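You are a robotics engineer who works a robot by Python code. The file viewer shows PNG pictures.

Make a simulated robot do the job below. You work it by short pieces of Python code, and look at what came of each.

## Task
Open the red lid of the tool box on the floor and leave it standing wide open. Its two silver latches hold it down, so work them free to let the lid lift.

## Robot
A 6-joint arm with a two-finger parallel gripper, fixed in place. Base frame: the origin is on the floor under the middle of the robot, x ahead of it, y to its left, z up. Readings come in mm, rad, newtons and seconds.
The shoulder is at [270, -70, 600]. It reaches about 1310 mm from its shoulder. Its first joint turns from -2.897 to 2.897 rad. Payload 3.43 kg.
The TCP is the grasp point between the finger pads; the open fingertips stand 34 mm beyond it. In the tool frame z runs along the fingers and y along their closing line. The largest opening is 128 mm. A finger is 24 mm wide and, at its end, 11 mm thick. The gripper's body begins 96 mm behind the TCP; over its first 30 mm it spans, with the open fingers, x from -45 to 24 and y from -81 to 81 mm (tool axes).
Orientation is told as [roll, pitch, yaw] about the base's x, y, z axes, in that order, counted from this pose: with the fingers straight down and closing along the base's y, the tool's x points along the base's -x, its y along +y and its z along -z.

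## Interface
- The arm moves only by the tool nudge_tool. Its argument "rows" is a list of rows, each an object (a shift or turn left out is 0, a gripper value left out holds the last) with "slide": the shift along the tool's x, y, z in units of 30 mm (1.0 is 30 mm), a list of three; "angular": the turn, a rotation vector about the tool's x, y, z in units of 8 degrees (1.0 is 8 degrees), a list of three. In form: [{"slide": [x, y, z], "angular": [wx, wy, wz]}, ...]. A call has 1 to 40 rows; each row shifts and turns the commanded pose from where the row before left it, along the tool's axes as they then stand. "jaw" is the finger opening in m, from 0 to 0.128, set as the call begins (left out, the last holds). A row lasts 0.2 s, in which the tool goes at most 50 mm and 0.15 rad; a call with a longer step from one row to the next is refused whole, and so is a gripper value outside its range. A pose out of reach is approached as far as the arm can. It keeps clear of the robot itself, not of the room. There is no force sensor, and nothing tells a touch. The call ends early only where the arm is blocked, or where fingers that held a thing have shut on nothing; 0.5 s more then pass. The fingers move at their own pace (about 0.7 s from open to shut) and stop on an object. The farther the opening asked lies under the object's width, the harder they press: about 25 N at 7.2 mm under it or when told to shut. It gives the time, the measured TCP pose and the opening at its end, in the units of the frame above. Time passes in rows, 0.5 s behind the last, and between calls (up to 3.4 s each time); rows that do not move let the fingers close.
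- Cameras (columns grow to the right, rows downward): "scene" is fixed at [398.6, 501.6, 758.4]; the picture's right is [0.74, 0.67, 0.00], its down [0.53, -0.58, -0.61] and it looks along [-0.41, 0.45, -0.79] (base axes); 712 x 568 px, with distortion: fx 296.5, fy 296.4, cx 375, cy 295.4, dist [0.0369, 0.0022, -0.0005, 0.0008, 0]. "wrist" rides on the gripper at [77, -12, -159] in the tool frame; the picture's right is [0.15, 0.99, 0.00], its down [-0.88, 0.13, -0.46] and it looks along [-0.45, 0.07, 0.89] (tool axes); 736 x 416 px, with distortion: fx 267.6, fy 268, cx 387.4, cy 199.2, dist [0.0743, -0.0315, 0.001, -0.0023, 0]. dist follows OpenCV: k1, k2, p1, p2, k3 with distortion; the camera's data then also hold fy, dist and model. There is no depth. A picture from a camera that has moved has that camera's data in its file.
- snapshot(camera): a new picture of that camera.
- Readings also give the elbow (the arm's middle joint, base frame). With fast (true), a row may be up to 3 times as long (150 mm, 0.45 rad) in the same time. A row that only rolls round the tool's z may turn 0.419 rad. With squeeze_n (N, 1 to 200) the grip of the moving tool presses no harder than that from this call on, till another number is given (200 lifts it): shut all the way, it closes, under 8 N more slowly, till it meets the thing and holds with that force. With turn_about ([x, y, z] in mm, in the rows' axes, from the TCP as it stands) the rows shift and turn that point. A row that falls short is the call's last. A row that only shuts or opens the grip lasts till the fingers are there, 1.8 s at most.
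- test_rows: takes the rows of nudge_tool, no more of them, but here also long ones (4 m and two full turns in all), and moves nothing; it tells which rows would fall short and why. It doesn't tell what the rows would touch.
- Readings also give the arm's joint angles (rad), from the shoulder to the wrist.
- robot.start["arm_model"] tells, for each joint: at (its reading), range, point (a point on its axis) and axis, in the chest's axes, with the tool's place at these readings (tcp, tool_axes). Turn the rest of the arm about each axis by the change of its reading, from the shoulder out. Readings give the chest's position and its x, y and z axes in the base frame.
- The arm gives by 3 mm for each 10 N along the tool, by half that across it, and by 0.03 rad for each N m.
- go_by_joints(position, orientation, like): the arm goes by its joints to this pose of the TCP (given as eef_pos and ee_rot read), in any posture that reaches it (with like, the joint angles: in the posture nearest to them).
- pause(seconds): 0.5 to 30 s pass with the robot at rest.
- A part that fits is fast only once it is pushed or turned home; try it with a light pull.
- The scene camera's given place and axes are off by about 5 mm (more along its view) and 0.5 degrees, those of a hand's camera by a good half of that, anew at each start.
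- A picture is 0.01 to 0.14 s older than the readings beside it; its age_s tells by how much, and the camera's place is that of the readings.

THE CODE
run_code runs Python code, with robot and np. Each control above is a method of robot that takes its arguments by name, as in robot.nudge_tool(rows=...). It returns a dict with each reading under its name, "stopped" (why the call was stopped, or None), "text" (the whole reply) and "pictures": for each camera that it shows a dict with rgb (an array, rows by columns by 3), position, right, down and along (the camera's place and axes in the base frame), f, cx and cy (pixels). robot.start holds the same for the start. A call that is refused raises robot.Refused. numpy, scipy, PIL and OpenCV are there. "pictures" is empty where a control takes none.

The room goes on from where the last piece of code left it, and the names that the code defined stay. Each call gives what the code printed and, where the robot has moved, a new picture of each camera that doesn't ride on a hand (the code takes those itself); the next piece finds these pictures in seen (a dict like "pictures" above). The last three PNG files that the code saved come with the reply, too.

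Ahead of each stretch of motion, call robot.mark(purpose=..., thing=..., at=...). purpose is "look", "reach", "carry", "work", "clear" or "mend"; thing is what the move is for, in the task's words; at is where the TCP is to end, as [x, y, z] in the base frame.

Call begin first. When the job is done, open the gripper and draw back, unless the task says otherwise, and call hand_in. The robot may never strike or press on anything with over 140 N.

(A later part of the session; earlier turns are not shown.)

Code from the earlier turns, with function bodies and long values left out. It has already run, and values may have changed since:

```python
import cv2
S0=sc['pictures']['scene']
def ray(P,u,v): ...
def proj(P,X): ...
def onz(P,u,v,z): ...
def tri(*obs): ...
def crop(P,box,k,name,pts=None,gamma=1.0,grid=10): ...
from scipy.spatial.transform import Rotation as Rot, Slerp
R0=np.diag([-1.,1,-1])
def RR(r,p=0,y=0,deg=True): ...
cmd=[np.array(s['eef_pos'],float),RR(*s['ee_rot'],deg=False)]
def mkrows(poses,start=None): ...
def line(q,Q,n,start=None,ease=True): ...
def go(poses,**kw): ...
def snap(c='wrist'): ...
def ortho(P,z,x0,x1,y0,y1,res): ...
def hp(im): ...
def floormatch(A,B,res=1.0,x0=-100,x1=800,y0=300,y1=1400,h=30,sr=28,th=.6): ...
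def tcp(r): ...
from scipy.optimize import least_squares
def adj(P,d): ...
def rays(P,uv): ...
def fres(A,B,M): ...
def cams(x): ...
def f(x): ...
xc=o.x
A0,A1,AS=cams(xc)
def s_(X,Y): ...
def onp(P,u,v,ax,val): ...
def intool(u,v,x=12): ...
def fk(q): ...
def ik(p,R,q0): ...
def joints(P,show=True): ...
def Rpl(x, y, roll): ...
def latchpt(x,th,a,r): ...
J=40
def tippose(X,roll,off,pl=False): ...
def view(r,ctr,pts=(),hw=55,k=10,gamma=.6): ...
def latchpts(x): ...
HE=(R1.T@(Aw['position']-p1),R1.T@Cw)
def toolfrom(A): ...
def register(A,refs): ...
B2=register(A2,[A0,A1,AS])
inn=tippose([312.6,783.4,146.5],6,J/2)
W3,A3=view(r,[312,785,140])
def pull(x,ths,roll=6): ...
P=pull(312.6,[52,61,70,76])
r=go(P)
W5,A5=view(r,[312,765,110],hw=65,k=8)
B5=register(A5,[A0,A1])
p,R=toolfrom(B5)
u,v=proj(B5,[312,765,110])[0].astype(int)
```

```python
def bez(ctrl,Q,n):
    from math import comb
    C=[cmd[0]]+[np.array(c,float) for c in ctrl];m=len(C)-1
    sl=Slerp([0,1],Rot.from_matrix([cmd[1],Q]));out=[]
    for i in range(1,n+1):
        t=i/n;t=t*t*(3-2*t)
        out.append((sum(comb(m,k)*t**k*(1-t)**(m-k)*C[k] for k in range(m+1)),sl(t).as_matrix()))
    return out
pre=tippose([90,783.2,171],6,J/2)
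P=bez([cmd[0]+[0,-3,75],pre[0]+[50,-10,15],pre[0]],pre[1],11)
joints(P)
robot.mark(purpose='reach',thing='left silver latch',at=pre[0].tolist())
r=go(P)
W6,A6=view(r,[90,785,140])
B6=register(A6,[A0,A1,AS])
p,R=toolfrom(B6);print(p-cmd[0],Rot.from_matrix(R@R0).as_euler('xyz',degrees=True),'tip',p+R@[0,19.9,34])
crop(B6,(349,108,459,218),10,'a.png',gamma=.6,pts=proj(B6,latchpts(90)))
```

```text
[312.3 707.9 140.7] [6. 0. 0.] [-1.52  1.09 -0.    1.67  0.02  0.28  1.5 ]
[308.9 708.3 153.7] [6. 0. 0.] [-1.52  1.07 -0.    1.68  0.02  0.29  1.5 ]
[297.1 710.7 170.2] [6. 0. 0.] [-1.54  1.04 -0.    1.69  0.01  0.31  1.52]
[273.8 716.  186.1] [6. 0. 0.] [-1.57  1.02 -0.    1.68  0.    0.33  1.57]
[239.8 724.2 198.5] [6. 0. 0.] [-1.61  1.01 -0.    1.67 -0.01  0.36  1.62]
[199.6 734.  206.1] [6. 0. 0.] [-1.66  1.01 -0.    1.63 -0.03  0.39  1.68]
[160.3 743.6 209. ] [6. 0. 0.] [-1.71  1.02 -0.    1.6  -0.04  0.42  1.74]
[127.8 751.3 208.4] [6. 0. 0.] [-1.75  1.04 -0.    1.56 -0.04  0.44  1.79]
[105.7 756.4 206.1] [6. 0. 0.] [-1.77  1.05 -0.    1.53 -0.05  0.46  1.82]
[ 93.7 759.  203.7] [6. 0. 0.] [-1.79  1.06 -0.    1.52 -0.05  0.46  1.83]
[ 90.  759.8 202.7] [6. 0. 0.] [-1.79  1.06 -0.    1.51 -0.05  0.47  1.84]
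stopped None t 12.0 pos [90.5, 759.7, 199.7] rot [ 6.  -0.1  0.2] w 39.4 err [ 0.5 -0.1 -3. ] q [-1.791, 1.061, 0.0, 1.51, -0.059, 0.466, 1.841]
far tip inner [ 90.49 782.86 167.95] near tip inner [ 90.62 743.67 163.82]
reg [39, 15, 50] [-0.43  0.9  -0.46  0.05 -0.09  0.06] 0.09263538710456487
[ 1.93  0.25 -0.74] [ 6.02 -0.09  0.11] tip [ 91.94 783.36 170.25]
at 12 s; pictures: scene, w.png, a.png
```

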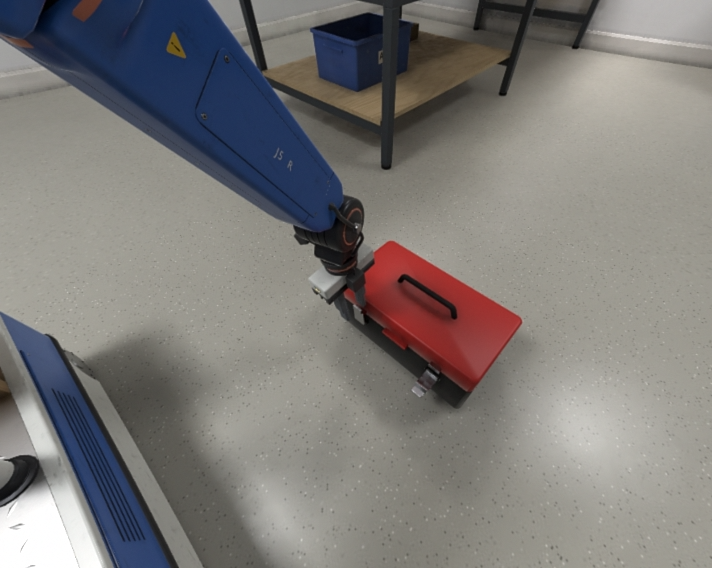

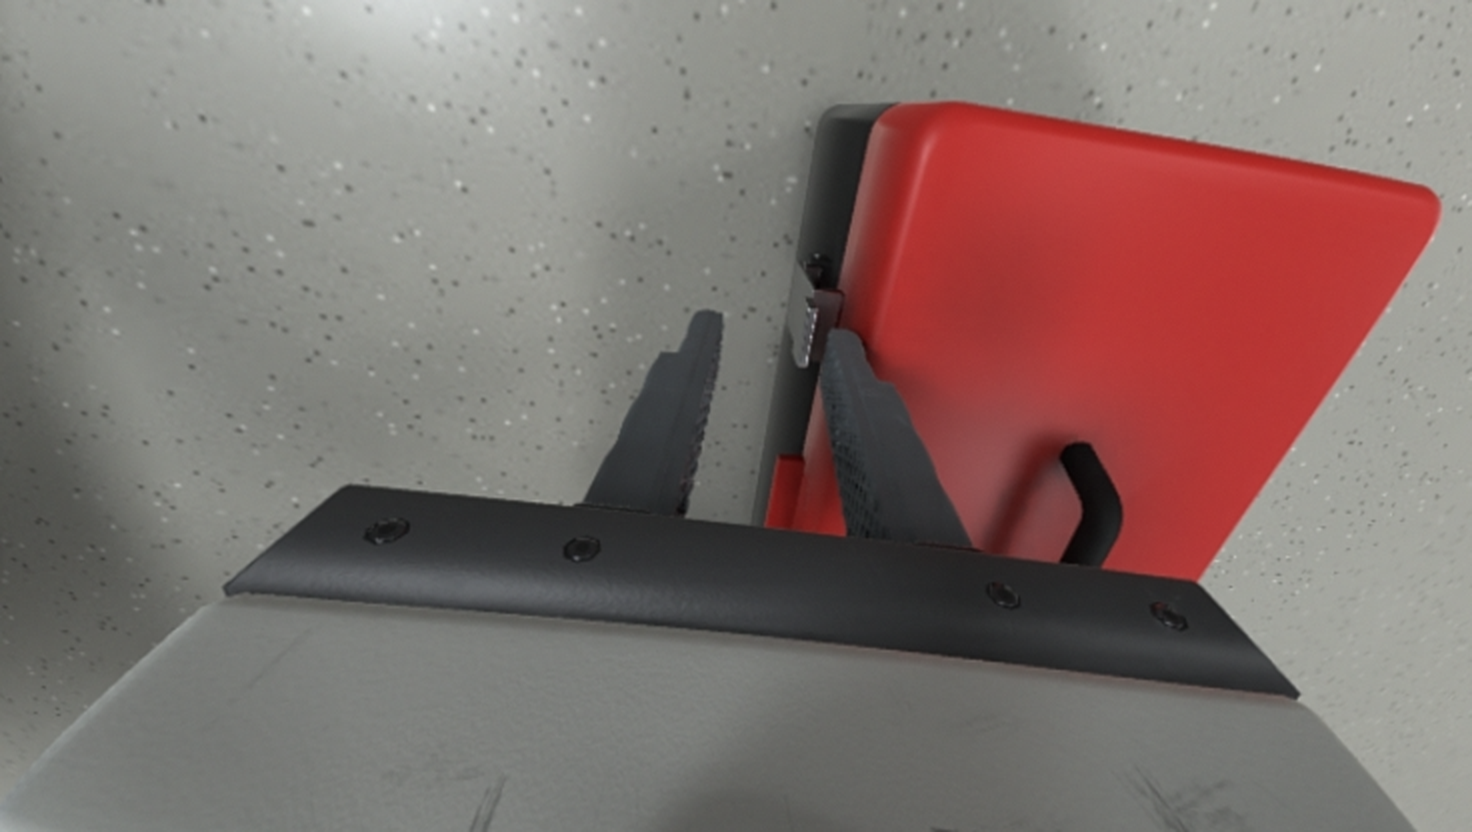

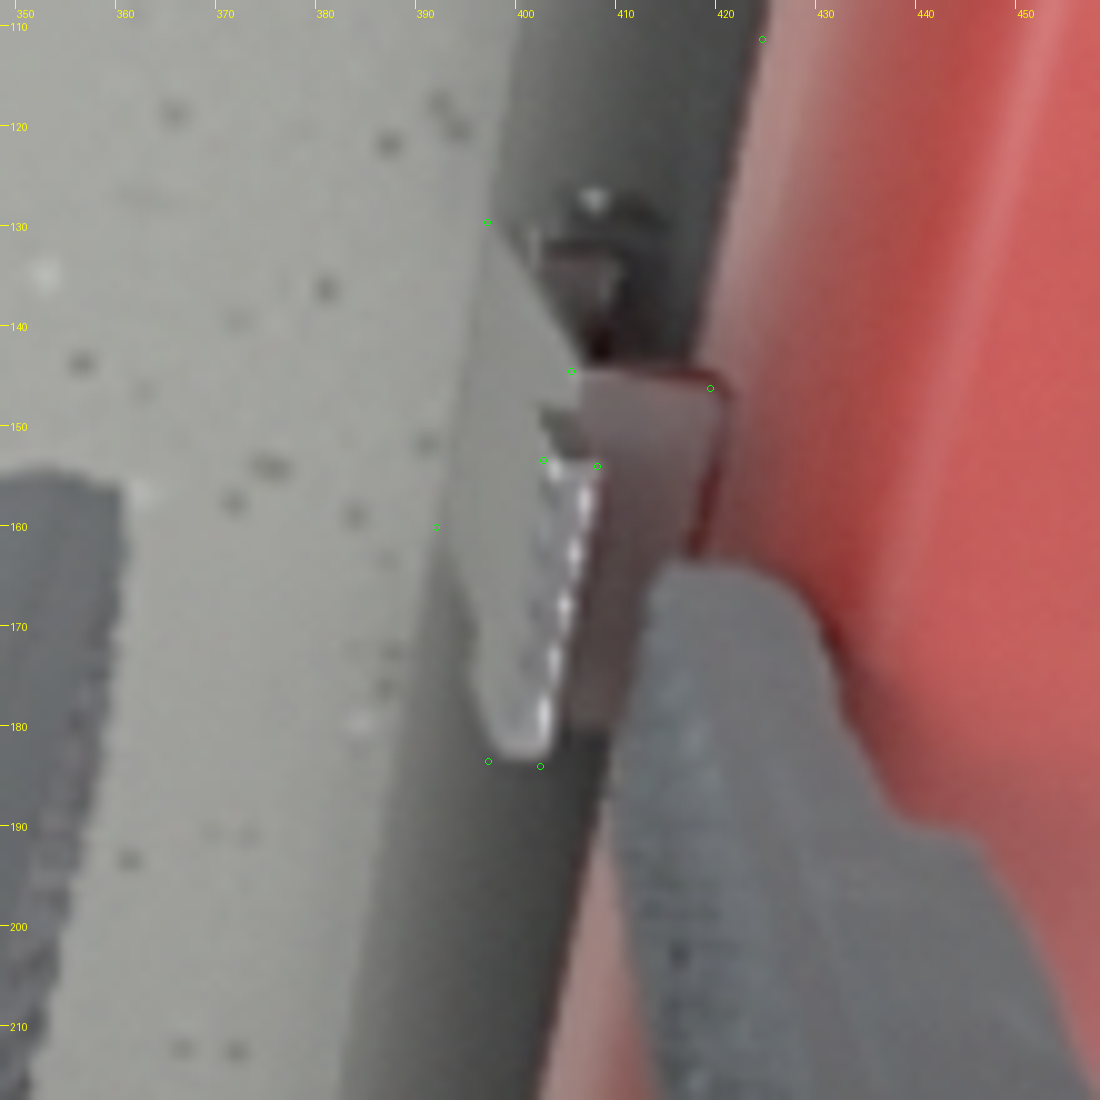

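```python
S6=seen['scene']
cmd[0]=cmd[0]+[1.5,0,-.6]
inn=tippose([89.8,783.6,146.5],6,J/2)
robot.mark(purpose='reach',thing='left silver latch',at=inn[0].tolist())
r=go(line(*inn,4))
if r['stopped'] is None:
    P=pull(89.8,[1,6,12,19,27,36,45,54,63,71,76])
    robot.mark(purpose='work',thing='left silver latch',at=P[-1][0].tolist())
    r=go(P)
W7,A7=view(r,[90,765,110],hw=65,k=8)
```

```text
stopped None t 13.2 pos [90.0, 761.5, 178.0] rot [ 6.  -0.1  0.2] w 39.4 err [ 0.2  1.3 -0.2] q [-1.794, 1.096, 0.0, 1.492, -0.059, 0.45, 1.845]
stopped None t 15.7 pos [89.1, 707.3, 135.9] rot [ 6.1 -0.1  0.2] w 39.4 err [-0.7 -0.8  0.3] q [-1.81, 1.11, 0.0, 1.611, -0.089, 0.318, 1.892]
far tip inner [ 89.09 730.49 104.18] near tip inner [ 89.22 691.31 100.01]
at 16 s; pictures: scene, w.png, a.png
```

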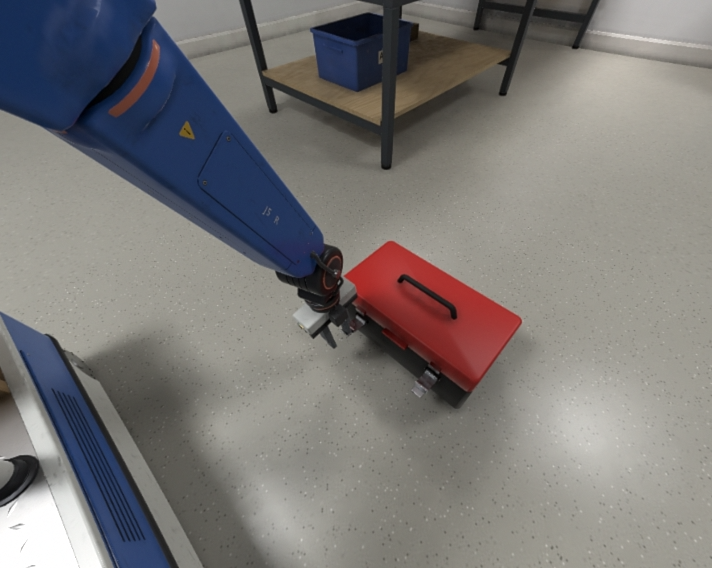

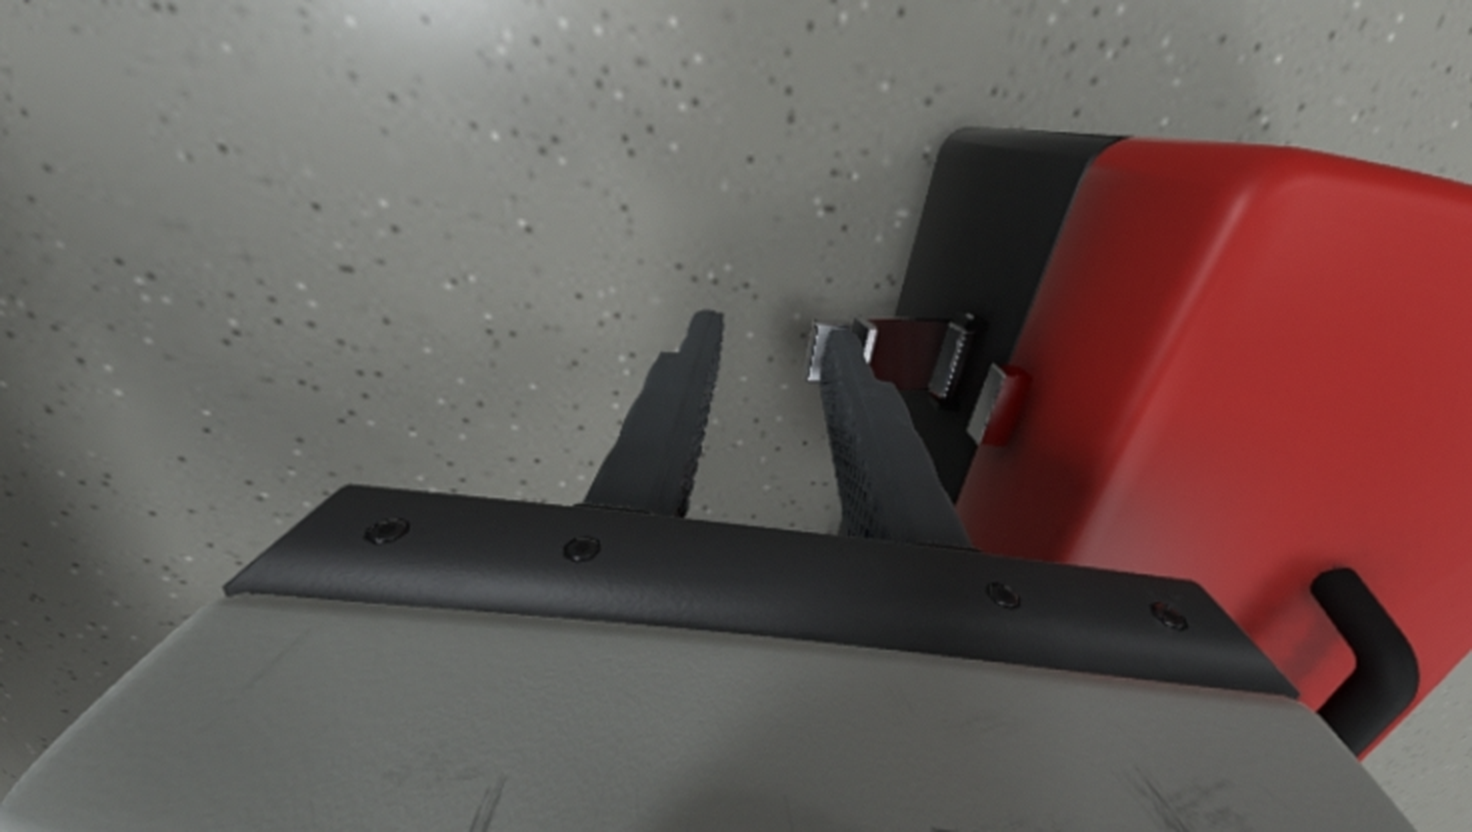

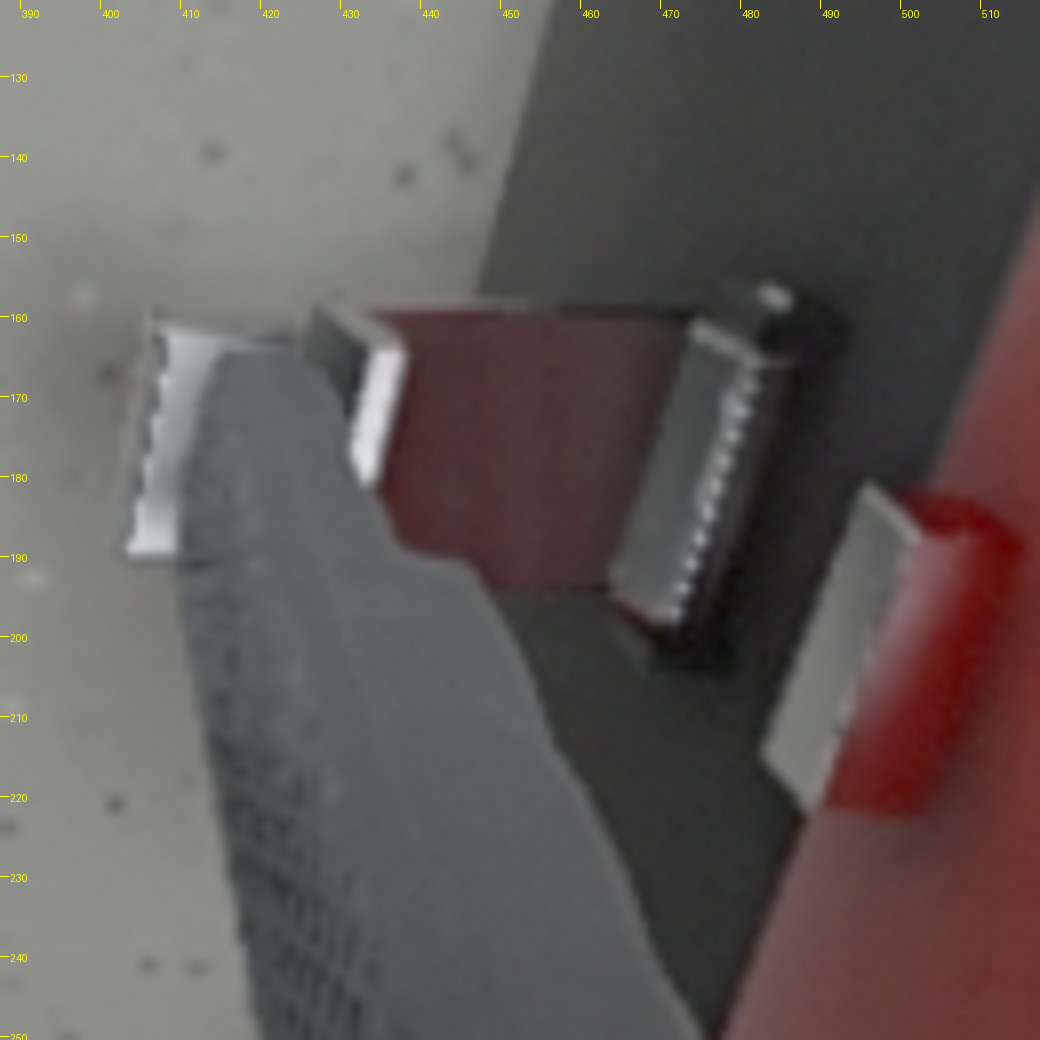

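```python
S7=seen['scene']
def camat(W,p,R):
    Q=dict(W);Q['position']=p+R@HE[0];Q['right'],Q['down'],Q['along']=(R@HE[1]).T;return Q
B7=register(A7,[A0,AS,B6]);p,R=toolfrom(B7);print(p-cmd[0],Rot.from_matrix(R@R0).as_euler('xyz',degrees=True))
B5=register(A5,[A0,A1,AS,B2]);p,R=toolfrom(B5);print(p,Rot.from_matrix(R@R0).as_euler('xyz',degrees=True))
tabpts=[[235.5,y,z] for y in (781.5,797) for z in (122,128)]
crop(B5,(520,45,580,105),14,'a.png',gamma=.6,pts=proj(B5,tabpts),grid=5)
bx=[[x,y,z] for x in (7,396) for y in (797,1004) for z in (0,116.5,178)]
crop(adj(S7,xc[6:12]),(330,230,530,420),6,'b.png',pts=proj(AS,bx))
print('back edge',[onp(B6,*uv,2,176) for uv in [(718,112),(600,289)]],[onp(B2,*uv,2,176) for uv in [(735,79),(612,266)]],[onp(AS,320+X/6-.5,220+Y/6-.5,2,176) for X,Y in [(600,217),(1150,550)]],onp(A0,632,0,2,176),onp(A1,660,0,2,176))
def lowpose(X,roll,j): return tippose(X,roll,-j/2,True)
pre=lowpose([201.5,768,121],58,100)
P=bez([cmd[0]+[0,-3,60],pre[0]+[0,-35,22],pre[0]],RR(58),13)
P2=[]
for i,(p,R) in enumerate(P):
    t=(i+1)/13;t=np.clip((t-.1)/.9,0,1);t=t*t*(3-2*t);roll=6+52*t
    Q=Rpl(p[0],p[1],roll);w=min(1,(i+1)/3)
    P2.append((p,Slerp([0,1],Rot.from_matrix([RR(roll),Q]))(w).as_matrix()))
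joints(P2)
for p,R in P2: print((p+R@[0,-50,34]).round(),(p+R@[0,20,34]).round(),(p+R@[0,61,34]).round())
print(robot.test_rows(rows=mkrows(P2))['text'])
```

```text
reg [14, 32, 37] [-0.46  1.29  0.26  0.02 -0.08 -0.08] 0.1070320508714436
[-0.19  0.06  0.55] [ 6.   -0.09  0.07]
reg [27, 34, 24, 34] [-1.42  1.29  0.41  0.25 -0.18 -0.14] 0.15683483527863493
[314.57 708.52 135.14] [5.82 0.12 0.09]
back edge [array([  14.4, 1000.2,  176. ]), array([ 192.2, 1001.7,  176. ])] [array([ 210.9, 1001.5,  176. ]), array([ 384.4, 1000.9,  176. ])] [array([ 105.3, 1002.5,  176. ]), array([ 368.8, 1000.2,  176. ])] [ 42.3 999.4 176. ] [101.1 999.9 176. ]
[ 89.9 707.9 138.6] [6.  0.5 0. ] [-1.8   1.11 -0.    1.61 -0.05  0.32  1.85]
[ 91.1 707.8 146.4] [6.5 1.  0.1] [-1.8   1.09 -0.    1.63 -0.03  0.3   1.83]
[ 95.5 708.4 157.1] [9.  2.  0.3] [-1.79  1.07 -0.    1.67 -0.    0.24  1.79]
[104.6 710.2 168.5] [13.   2.7  0.6] [-1.78  1.04 -0.    1.72 -0.    0.15  1.78]
[118.9 713.8 178.7] [18.3  3.3  1.1] [-1.76  1.02 -0.    1.78 -0.01  0.02  1.76]
[137.  719.2 186.5] [24.5  3.6  1.7] [-1.74  1.01 -0.    1.84  0.   -0.13  1.72]
[156.6 726.4 191.1] [31.1  3.6  2.2] [-1.71  1.01 -0.    1.88  0.   -0.29  1.69]
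[174.8 734.8 192.6] [37.7  3.3  2.5] [-1.69  1.02 -0.    1.91  0.   -0.46  1.66]
[189.1 743.7 191.5] [44.   2.9  2.8] [-1.67  1.05 -0.    1.93  0.   -0.61  1.64]
[198.2 752.1 188.6] [49.6  2.5  2.9] [-1.66  1.08 -0.    1.93  0.   -0.74  1.63]
[202.5 759.2 185.2] [54.   2.2  3.1] [-1.65  1.11 -0.    1.93  0.   -0.84  1.62]
[203.8 764.  182.5] [57.   2.1  3.2] [-1.65  1.13 -0.    1.92  0.   -0.91  1.61]
[203.9 765.7 181.4] [58.1  2.   3.3] [-1.65  1.14 -0.    1.92  0.   -0.93  1.61]
[ 90. 662. 100.] [ 90. 731. 107.] [ 90. 772. 111.]
[ 91. 662. 107.] [ 91. 732. 115.] [ 91. 772. 120.]
[ 94. 664. 116.] [ 94. 733. 127.] [ 94. 774. 133.]
[103. 669. 124.] [103. 737. 140.] [103. 777. 149.]
[117. 677. 131.] [117. 743. 153.] [117. 782. 166.]
[135. 688. 135.] [135. 751. 164.] [135. 789. 181.]
[154. 701. 136.] [154. 761. 172.] [154. 796. 193.]
[172. 716. 135.] [172. 771. 178.] [172. 804. 203.]
[187. 731. 132.] [187. 782. 181.] [187. 811. 209.]
[196. 745. 129.] [196. 791. 182.] [196. 818. 213.]
[200. 757. 125.] [200. 798. 181.] [200. 822. 215.]
[201. 765. 122.] [201. 803. 181.] [201. 826. 215.]
[202. 768. 121.] [202. 805. 180.] [202. 827. 215.]
every row is in reach
at 16 s; pictures: scene, a.png, b.png
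```

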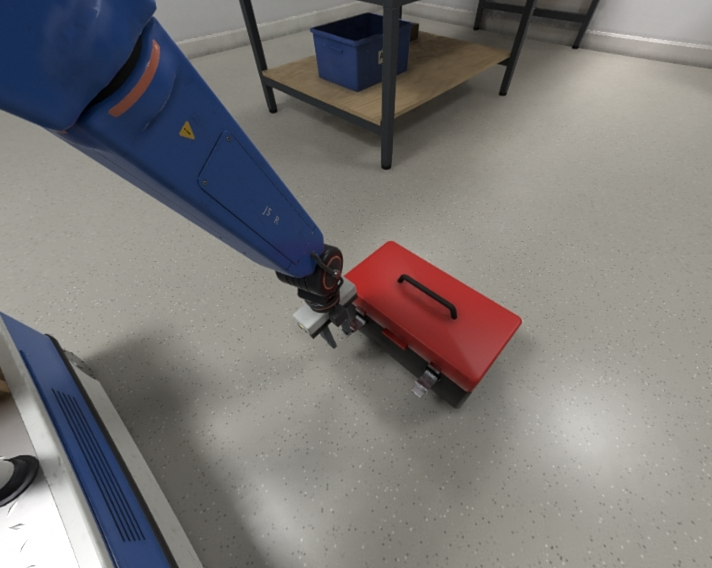

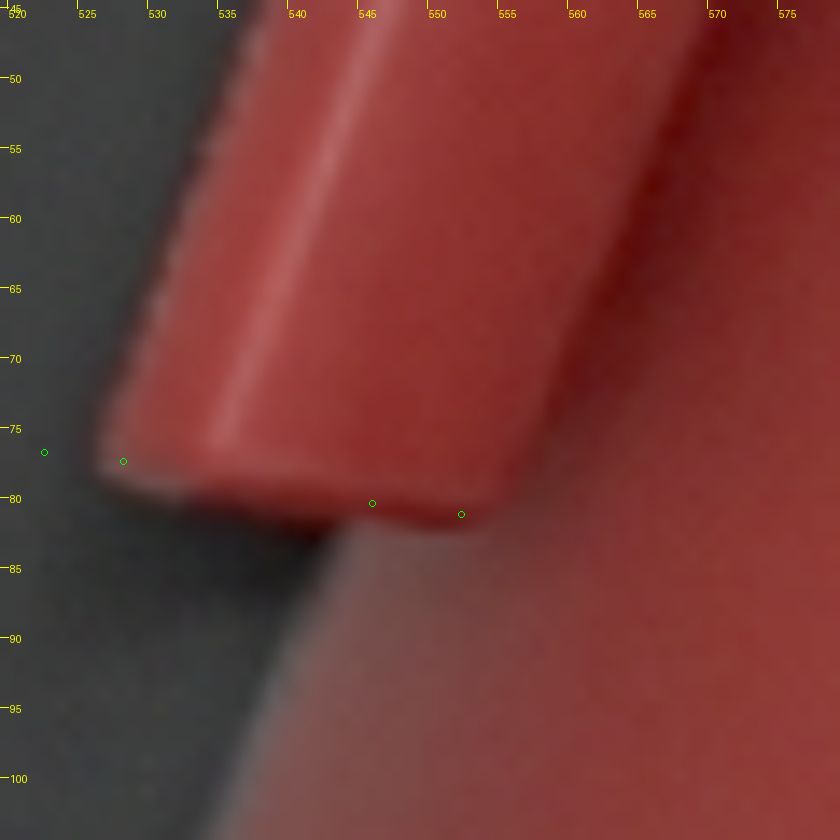

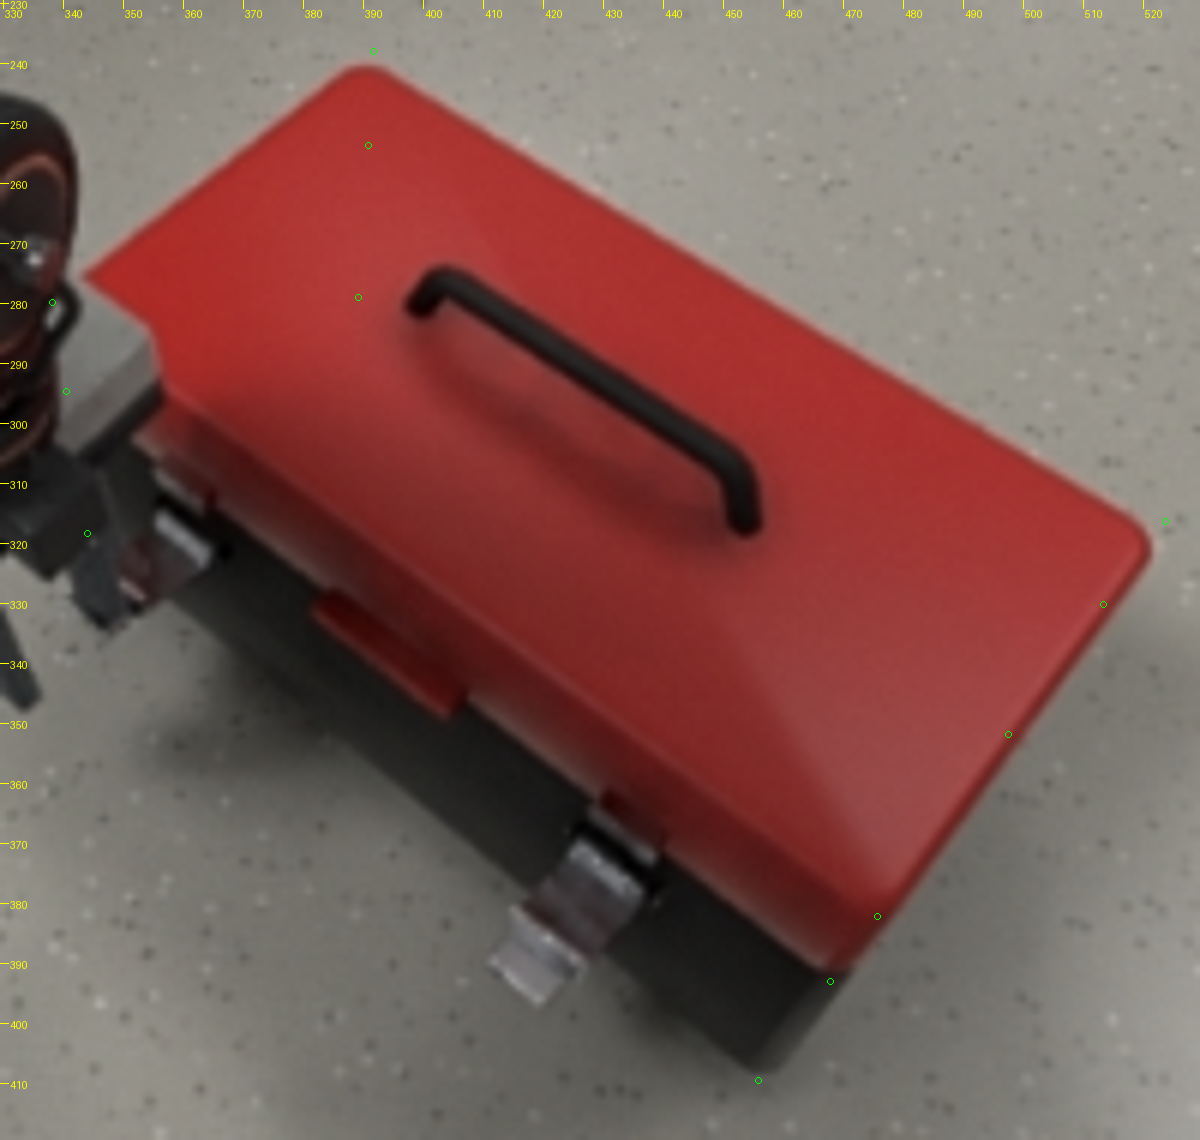

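```python
q=cmd[0]+[6,-1,30]
P=line(q,Rpl(q[0],q[1],8),3)
robot.mark(purpose='clear',thing='left silver latch',at=q.tolist())
r=go(P)
pre=lowpose([201.5,768,121],58,100)
P=bez([pre[0]+[-25,-35,18],pre[0]],RR(58),11);P2=[]
for i,(p,R) in enumerate(P):
    t=(i+1)/11;t=t*t*(3-2*t);P2.append((p,Rpl(p[0],p[1],8+50*t)))
t=robot.test_rows(rows=mkrows(P2))['text'];print(t)
if 'every row' in t:
    robot.mark(purpose='reach',thing='red lid',at=pre[0].tolist())
    r=go(P2,jaw=.1)
W8,A8=view(r,[201,790,130],hw=65,k=8)
B8=register(A8,[A0,A1,AS,B2]);p,R=toolfrom(B8);print(p-cmd[0],Rot.from_matrix(R@R0).as_euler('xyz',degrees=True),Rot.from_matrix(cmd[1]@R0).as_euler('xyz',degrees=True))
C8=camat(W8,*cmd)
tabpts=[[x,y,z] for x in (167,235.5) for y in (781.5,797) for z in (122,128)]+[[x,797,z] for x in (150,260) for z in (116.5,178)]
crop(C8,(290,100,450,240),8,'a.png',gamma=.6,pts=proj(C8,tabpts))
```

```text
stopped None t 16.8 pos [93.9, 707.3, 164.6] rot [8.1 1.9 0.1] w 39.8 err [-1.9  0.2 -1. ] q [-1.794, 1.054, 0.0, 1.667, -0.002, 0.274, 1.796]
every row is in reach
stopped None t 19.2 pos [203.1, 765.7, 182.5] rot [57.9  1.9  3.4] w 100.1 err [-0.8 -0.   1.1] q [-1.649, 1.138, 0.0, 1.918, -0.002, -0.927, 1.611]
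far tip inner [200.66 821.06 206.79] near tip inner [200.92 767.75 122.07]
reg [3, 2, 3, 1] [-2.24  0.33 -0.27 -0.02 -0.21 -0.07] 0.1302291541096897
[ 0.71 -1.98  0.68] [57.83  1.97  3.34] [58.06  2.05  3.28]
at 19 s; pictures: scene, w.png, a.png
```

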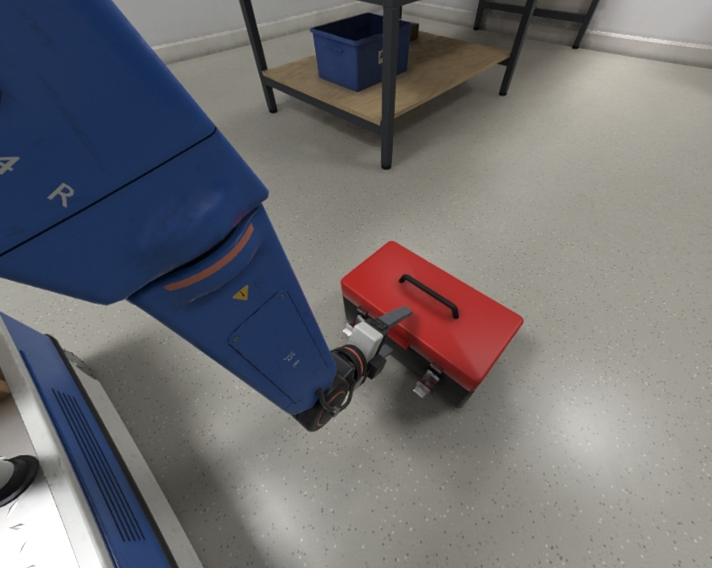

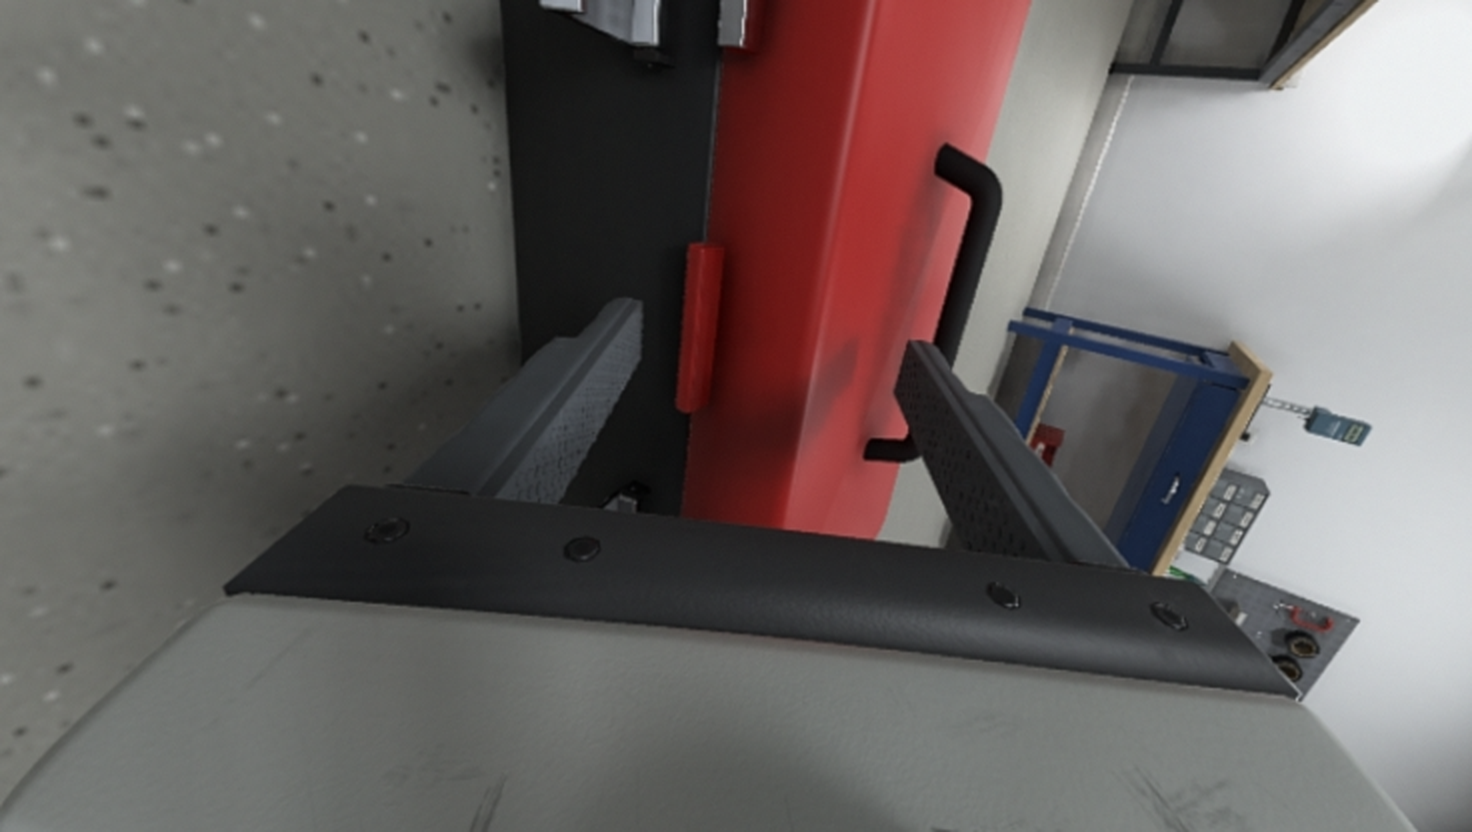

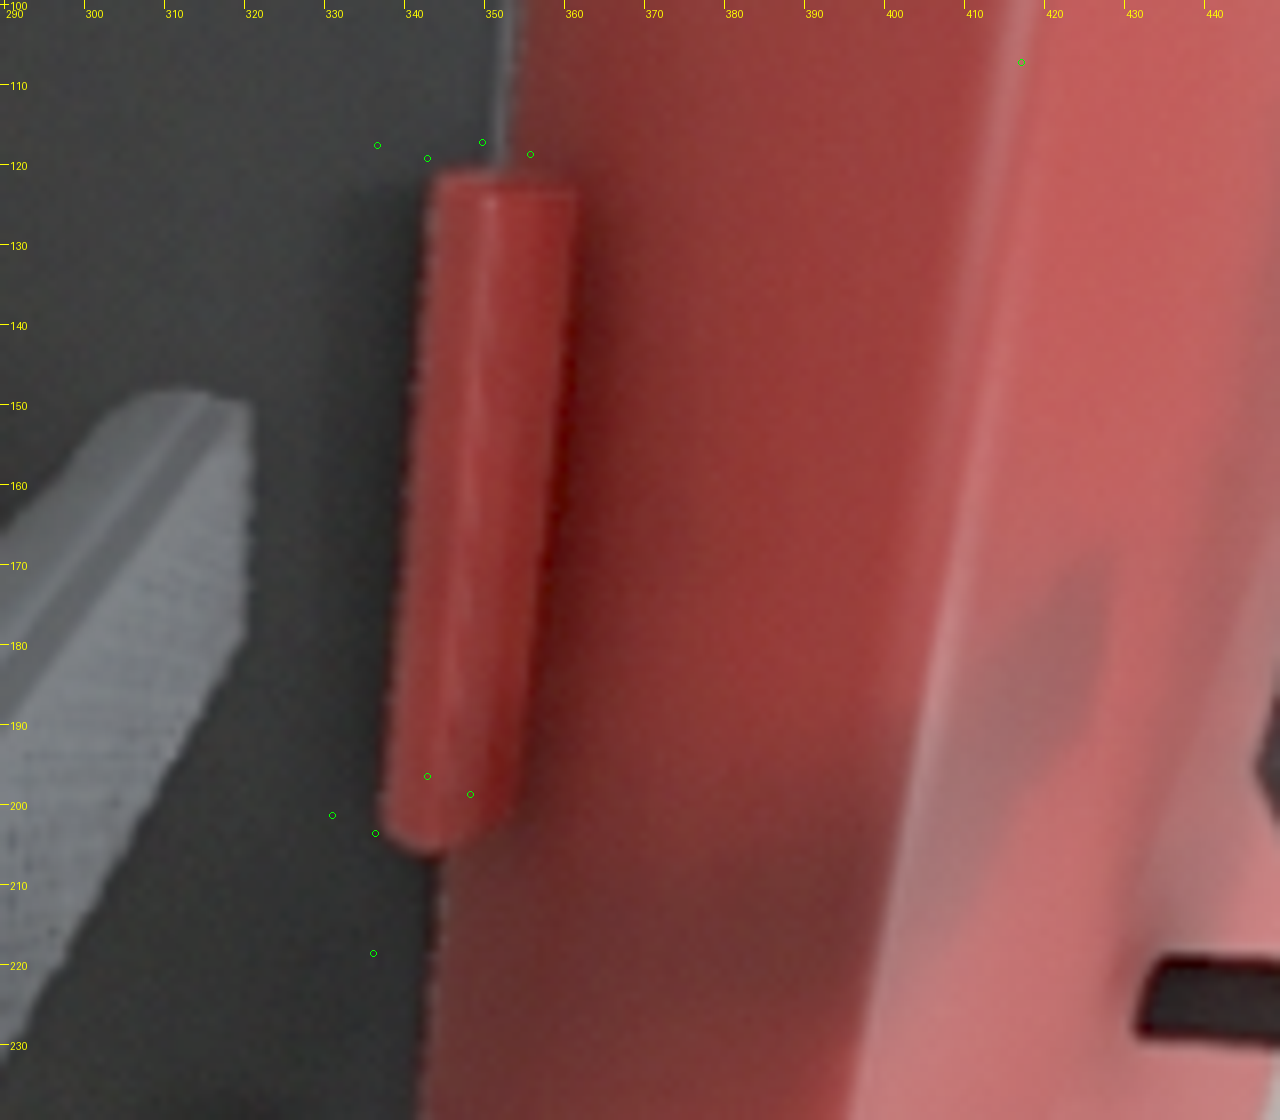

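```python
S8=seen['scene']
crop(adj(S8,xc[6:12]),(330,230,530,420),6,'b.png',pts=proj(AS,bx))
g=lambda P:cv2.cvtColor(P['rgb'].astype(np.uint8),cv2.COLOR_RGB2GRAY).astype(float)
D=dict(S8);D['rgb']=np.stack([g(S0),g(S8)*g(S0)[400:,500:].mean()/g(S8)[400:,500:].mean(),g(S8)*g(S0)[400:,500:].mean()/g(S8)[400:,500:].mean()],-1).clip(0,255)
crop(D,(330,230,530,420),6,'a.png')
for nm,C in (('cmd',C8),('reg',B8),('read',A8)):
    print(nm,'floor edge',[onp(C,*uv,2,0) for uv in [(250.5,5),(255,90),(260,175)]])
    print('  seam',[onp(C,*uv,1,797.5) for uv in [(359,35),(354.3,105),(342.5,235)]])
    print('  handle feet',onp(C,471,79,2,178),onp(C,435,224,2,178))
    print('  tab -x top',tri((C,350.8,122),(A1,414,41)),'tab +x',tri((C,344,205.5),(B2,422.5,66),(B5,534.5,78.5)))
crop(C8,(230,0,530,280),4,'c.png',gamma=.6)
```

```text
cmd floor edge [array([ 96.3, 803.6,   0. ]), array([165. , 802.9,   0. ]), array([253.1, 803.6,   0. ])]
  seam [array([111.6, 797.5, 123.9]), array([157.3, 797.5, 125. ]), array([274.2, 797.5, 125.2])]
  handle feet [123.6 907.7 178. ] [284.6 909.1 178. ]
  tab -x top (array([167.1, 780.6, 136. ]), [0.1, 0.1]) tab +x (array([235.5, 782.6, 134.2]), [0.7, 0.4, 1.0])
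reg floor edge [array([ 97.2, 801. ,   0. ]), array([166. , 800.5,   0. ]), array([254.3, 801.4,   0. ])]
  seam [array([112. , 797.5, 122.6]), array([158.3, 797.5, 123.7]), array([276.6, 797.5, 124.2])]
  handle feet [124.1 905.6 178. ] [285.6 908.1 178. ]
  tab -x top (array([167.7, 780.7, 135.1]), [0.8, 0.8]) tab +x (array([235.9, 782.1, 134.5]), [0.7, 0.9, 0.7])
read floor edge [array([ 96. , 805.1,   0. ]), array([165.4, 804.7,   0. ]), array([254.6, 805.6,   0. ])]
  seam [array([111.5, 797.5, 126.4]), array([157.3, 797.5, 127.6]), array([274.2, 797.5, 128.2])]
  handle feet [122.8 917.2 178. ] [289.7 919.9 178. ]
  tab -x top (array([167.2, 779.4, 139.5]), [0.0, 0.0]) tab +x (array([235.4, 781.7, 137.2]), [1.3, 0.6, 1.8])
at 19 s; pictures: b.png, a.png, c.png
```

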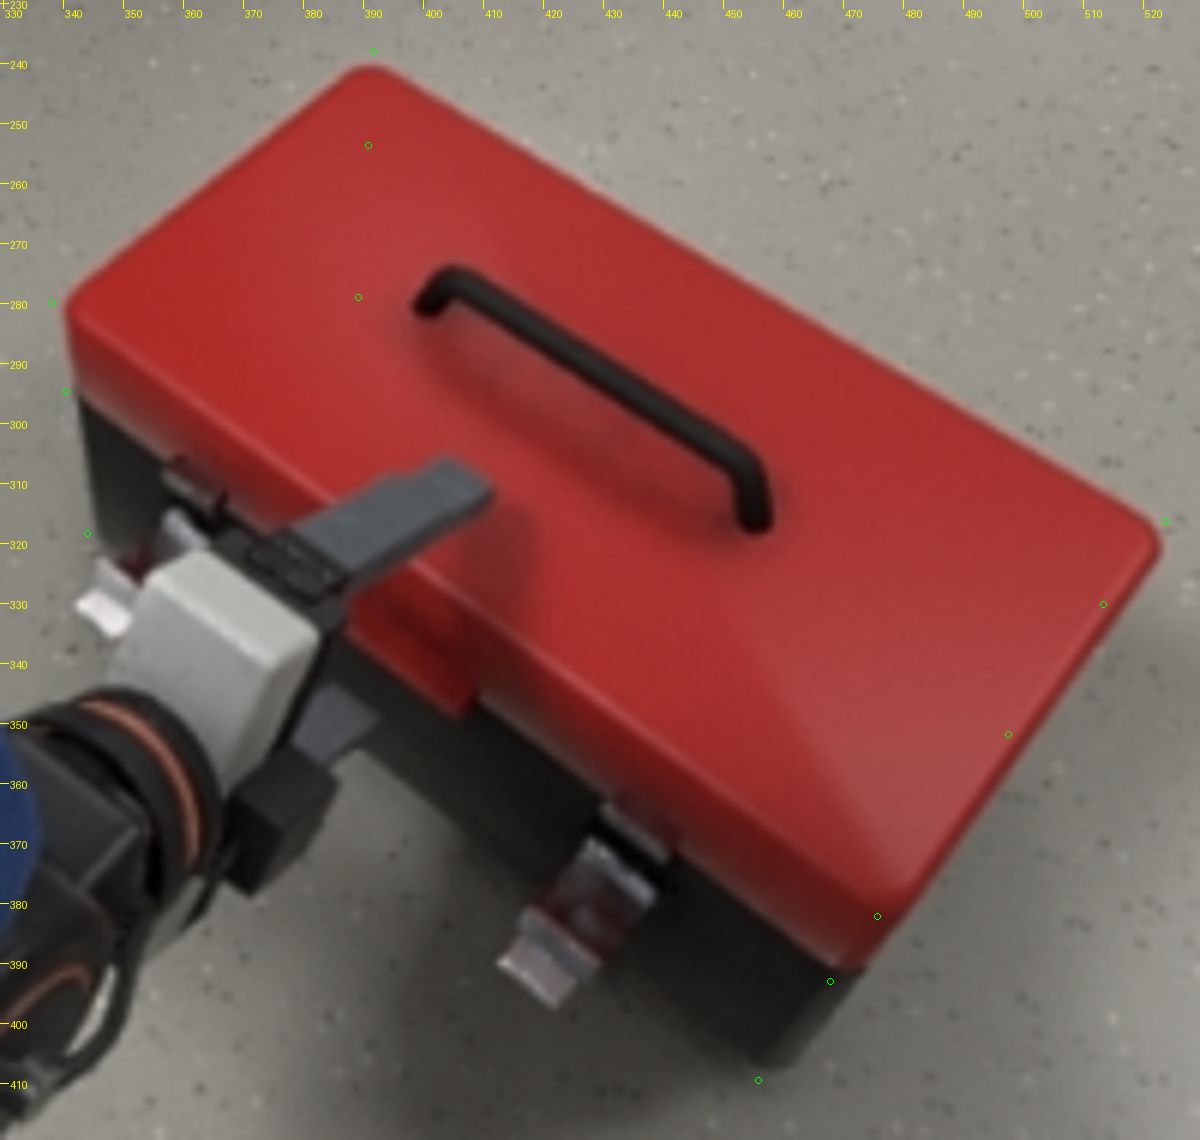

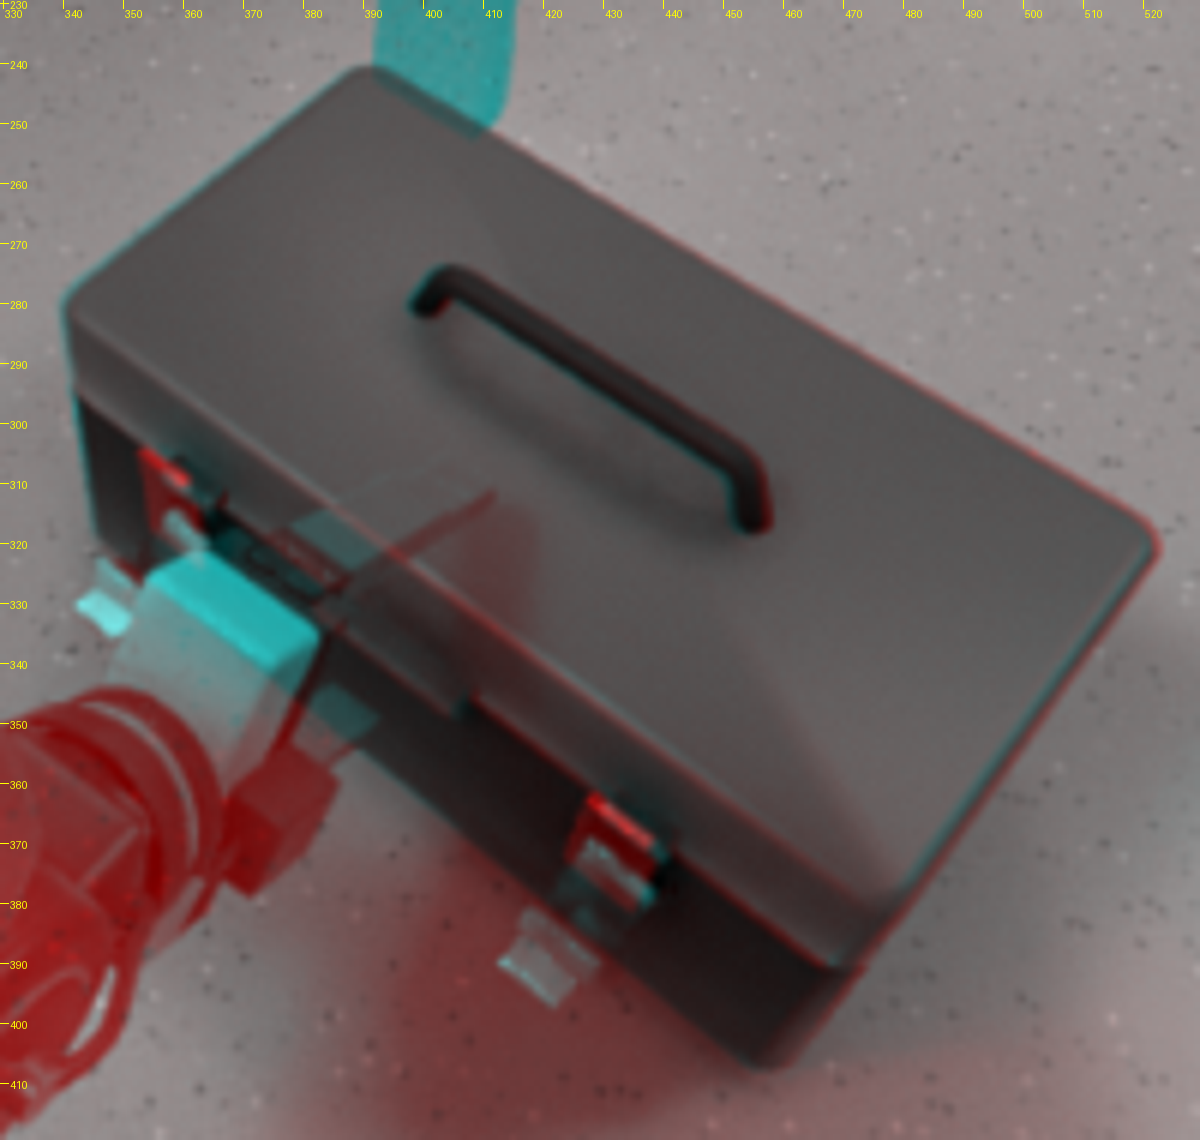

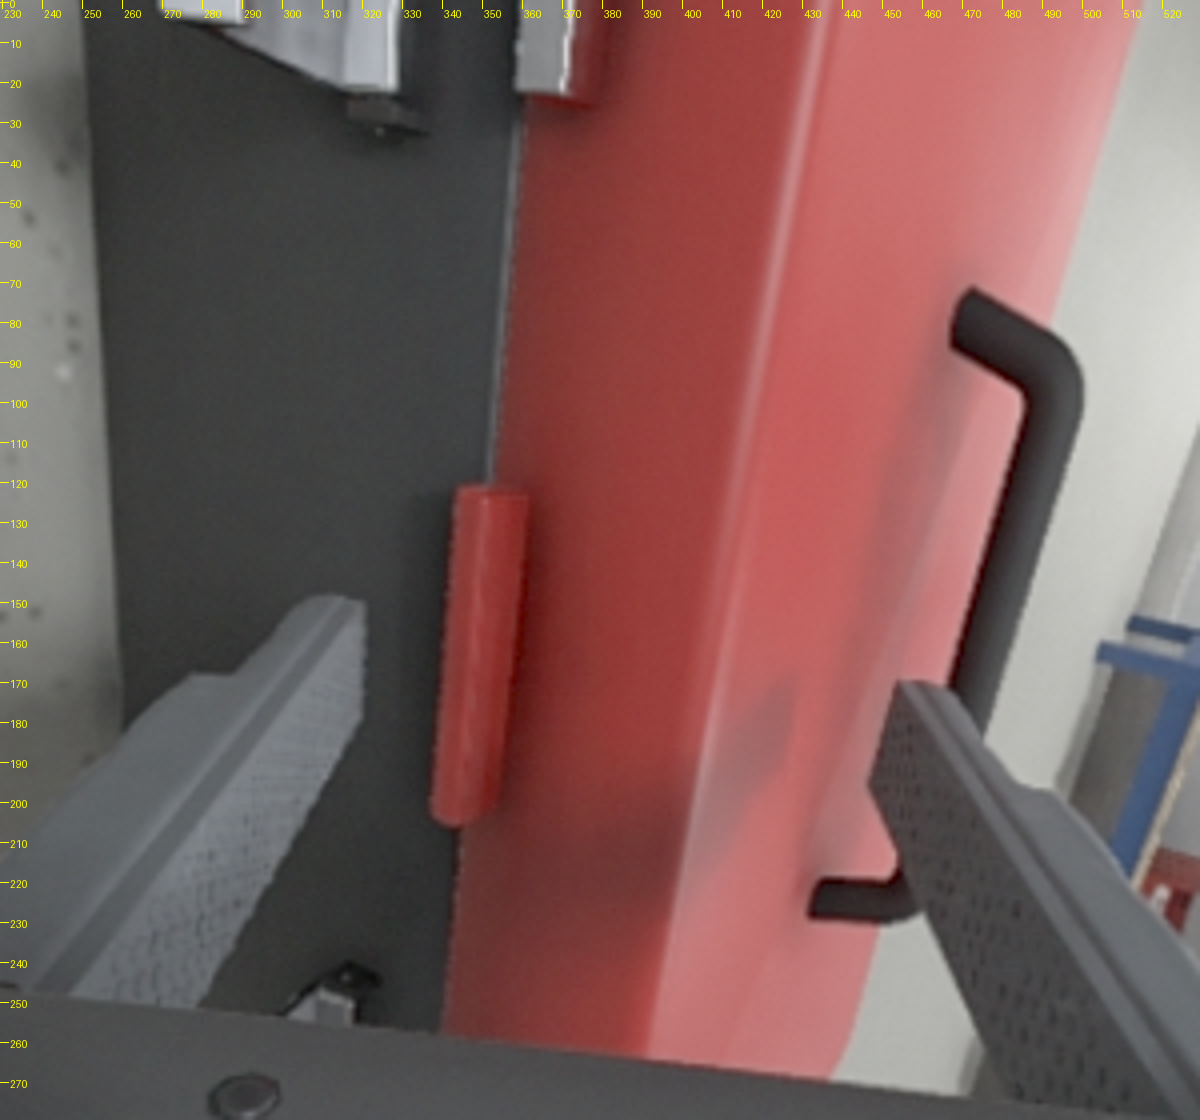

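```python
for p,R in P2: print((p+R@[0,-50,34]).round(),(p+R@[0,61,34]).round())
def shift(box,z):
    x0,y0,x1,y1=box
    a=S7['rgb'][y0:y1,x0:x1].astype(float);b=S8['rgb'].astype(np.float32)
    def f(d):
        X,Y=np.meshgrid(np.arange(x0,x1)+d[0],np.arange(y0,y1)+d[1])
        from scipy.ndimage import map_coordinates
        return (np.stack([map_coordinates(b[...,c].astype(float),[Y,X],order=1) for c in range(3)],-1)*d[2]-a).ravel()
    d=least_squares(f,[1.2,-.2,1]).x;u,v=(x0+x1)/2,(y0+y1)/2
    return onz(AS,u,v,z).round(),(onz(AS,u+d[0],v+d[1],z)-onz(AS,u,v,z)).round(1)
for b_,z in [((378,234,402,252),176),((506,308,528,334),176),((394,270,412,286),192),((442,300,460,322),192)]: print(shift(b_,z))
B8=register(B8,[A0,A1,AS,B2,B6,B7]);p,R=toolfrom(B8);print(p-cmd[0])
```

```text
[ 98. 664. 126.] [ 98. 774. 143.]
[108. 670. 127.] [108. 778. 151.]
[122. 678. 129.] [122. 784. 162.]
[138. 690. 130.] [138. 792. 174.]
[154. 703. 131.] [154. 799. 186.]
[169. 717. 130.] [169. 807. 196.]
[181. 732. 129.] [181. 813. 204.]
[190. 746. 126.] [190. 819. 210.]
[197. 757. 124.] [197. 823. 213.]
[200. 765. 122.] [200. 826. 215.]
[202. 768. 121.] [202. 827. 215.]
(array([ 15., 987., 176.]), array([2. , 1.6, 0. ]))
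(array([391., 984., 176.]), array([2.2, 3.6, 0. ]))
(array([130., 900., 192.]), array([2.6, 2.5, 0. ]))
(array([271., 897., 192.]), array([2.7, 3.4, 0. ]))
reg [4, 2, 4, 1, 0, 0] [-0.01 -0.02  0.06  0.03  0.   -0.03] 0.0654514993102009
[ 0.62 -1.9   0.61]
at 19 s; pictures: none, as the robot has not moved
```

```python
Mz=Rot.from_euler('z',.3,degrees=True).as_matrix();c0=np.array([201,898,0.])
def mv(P):
    Q=dict(P);Q['position']=c0+Mz@(P['position']-c0)+[2.6,2.9,0]
    for k in('right','down','along'):Q[k]=Mz@P[k]
    return Q
m0,m1,mS,m2,m5,m6,m7=map(mv,(A0,A1,AS,B2,B5,B6,B7))
def lineyz(*obs):
    A=[];b=[]
    for P,u,v in obs:
        o,d=ray(P,u,v);o=c0+Mz.T@(o-c0);d=Mz.T@d;n=np.array([d[2],-d[1]]);n/=np.linalg.norm(n);A.append(n);b.append(n@o[1:])
    x=np.linalg.lstsq(np.array(A),np.array(b),rcond=None)[0];return x.round(1),(np.array(A)@x-b).round(1)
for C in (B8,C8):
    print('seam',lineyz((C,354.3,105),(m1,404.3,146),(m2,423,120),(m6,423,120),(m7,510,166),(mS,410,348)))
    print('tab low front',lineyz((C,340.8,160),(m1,404.7,80),(m2,424,35),(m5,531,60)))
    print('tab root',lineyz((C,361.8,124),(m1,426.5,44),(m5,555.5,80),(m2,438.3,66)))
    print('handle foot',tri((C,435,224),(m1,504,175.5),(m2,568,157)))
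    print('back edge',lineyz((C,500,50),(m6,718,112),(m2,612,266),(m0,632,0)))
```

```text
seam (array([798. , 123.2]), array([ 0.2, -0.2, -0.1,  0.6, -0.1, -0.4]))
tab low front (array([784.5, 125. ]), array([ 0.2, -0. ,  0.2, -0.4]))
tab root (array([798.5, 132. ]), array([ 0. , -0.3,  0.1,  0.3]))
handle foot (array([282.6, 900.9, 179.7]), [0.8, 0.3, 0.9])
back edge (array([1002.8,  176. ]), array([-0.4,  0.2,  0.5, -0.4]))
seam (array([797.5, 124.6]), array([ 0.4, -0.2,  0.1,  0.8, -0.5, -0.6]))
tab low front (array([784. , 126.4]), array([ 0.4, -0. ,  0.4, -0.7]))
tab root (array([798. , 133.3]), array([ 0.2, -0.3, -0.3,  0.4]))
handle foot (array([282.3, 901.1, 179.7]), [1.6, 0.5, 1.3])
back edge (array([1001.7,  177. ]), array([-0.1, -0.1,  0.3, -0.1]))
at 19 s; pictures: none, as the robot has not moved
```

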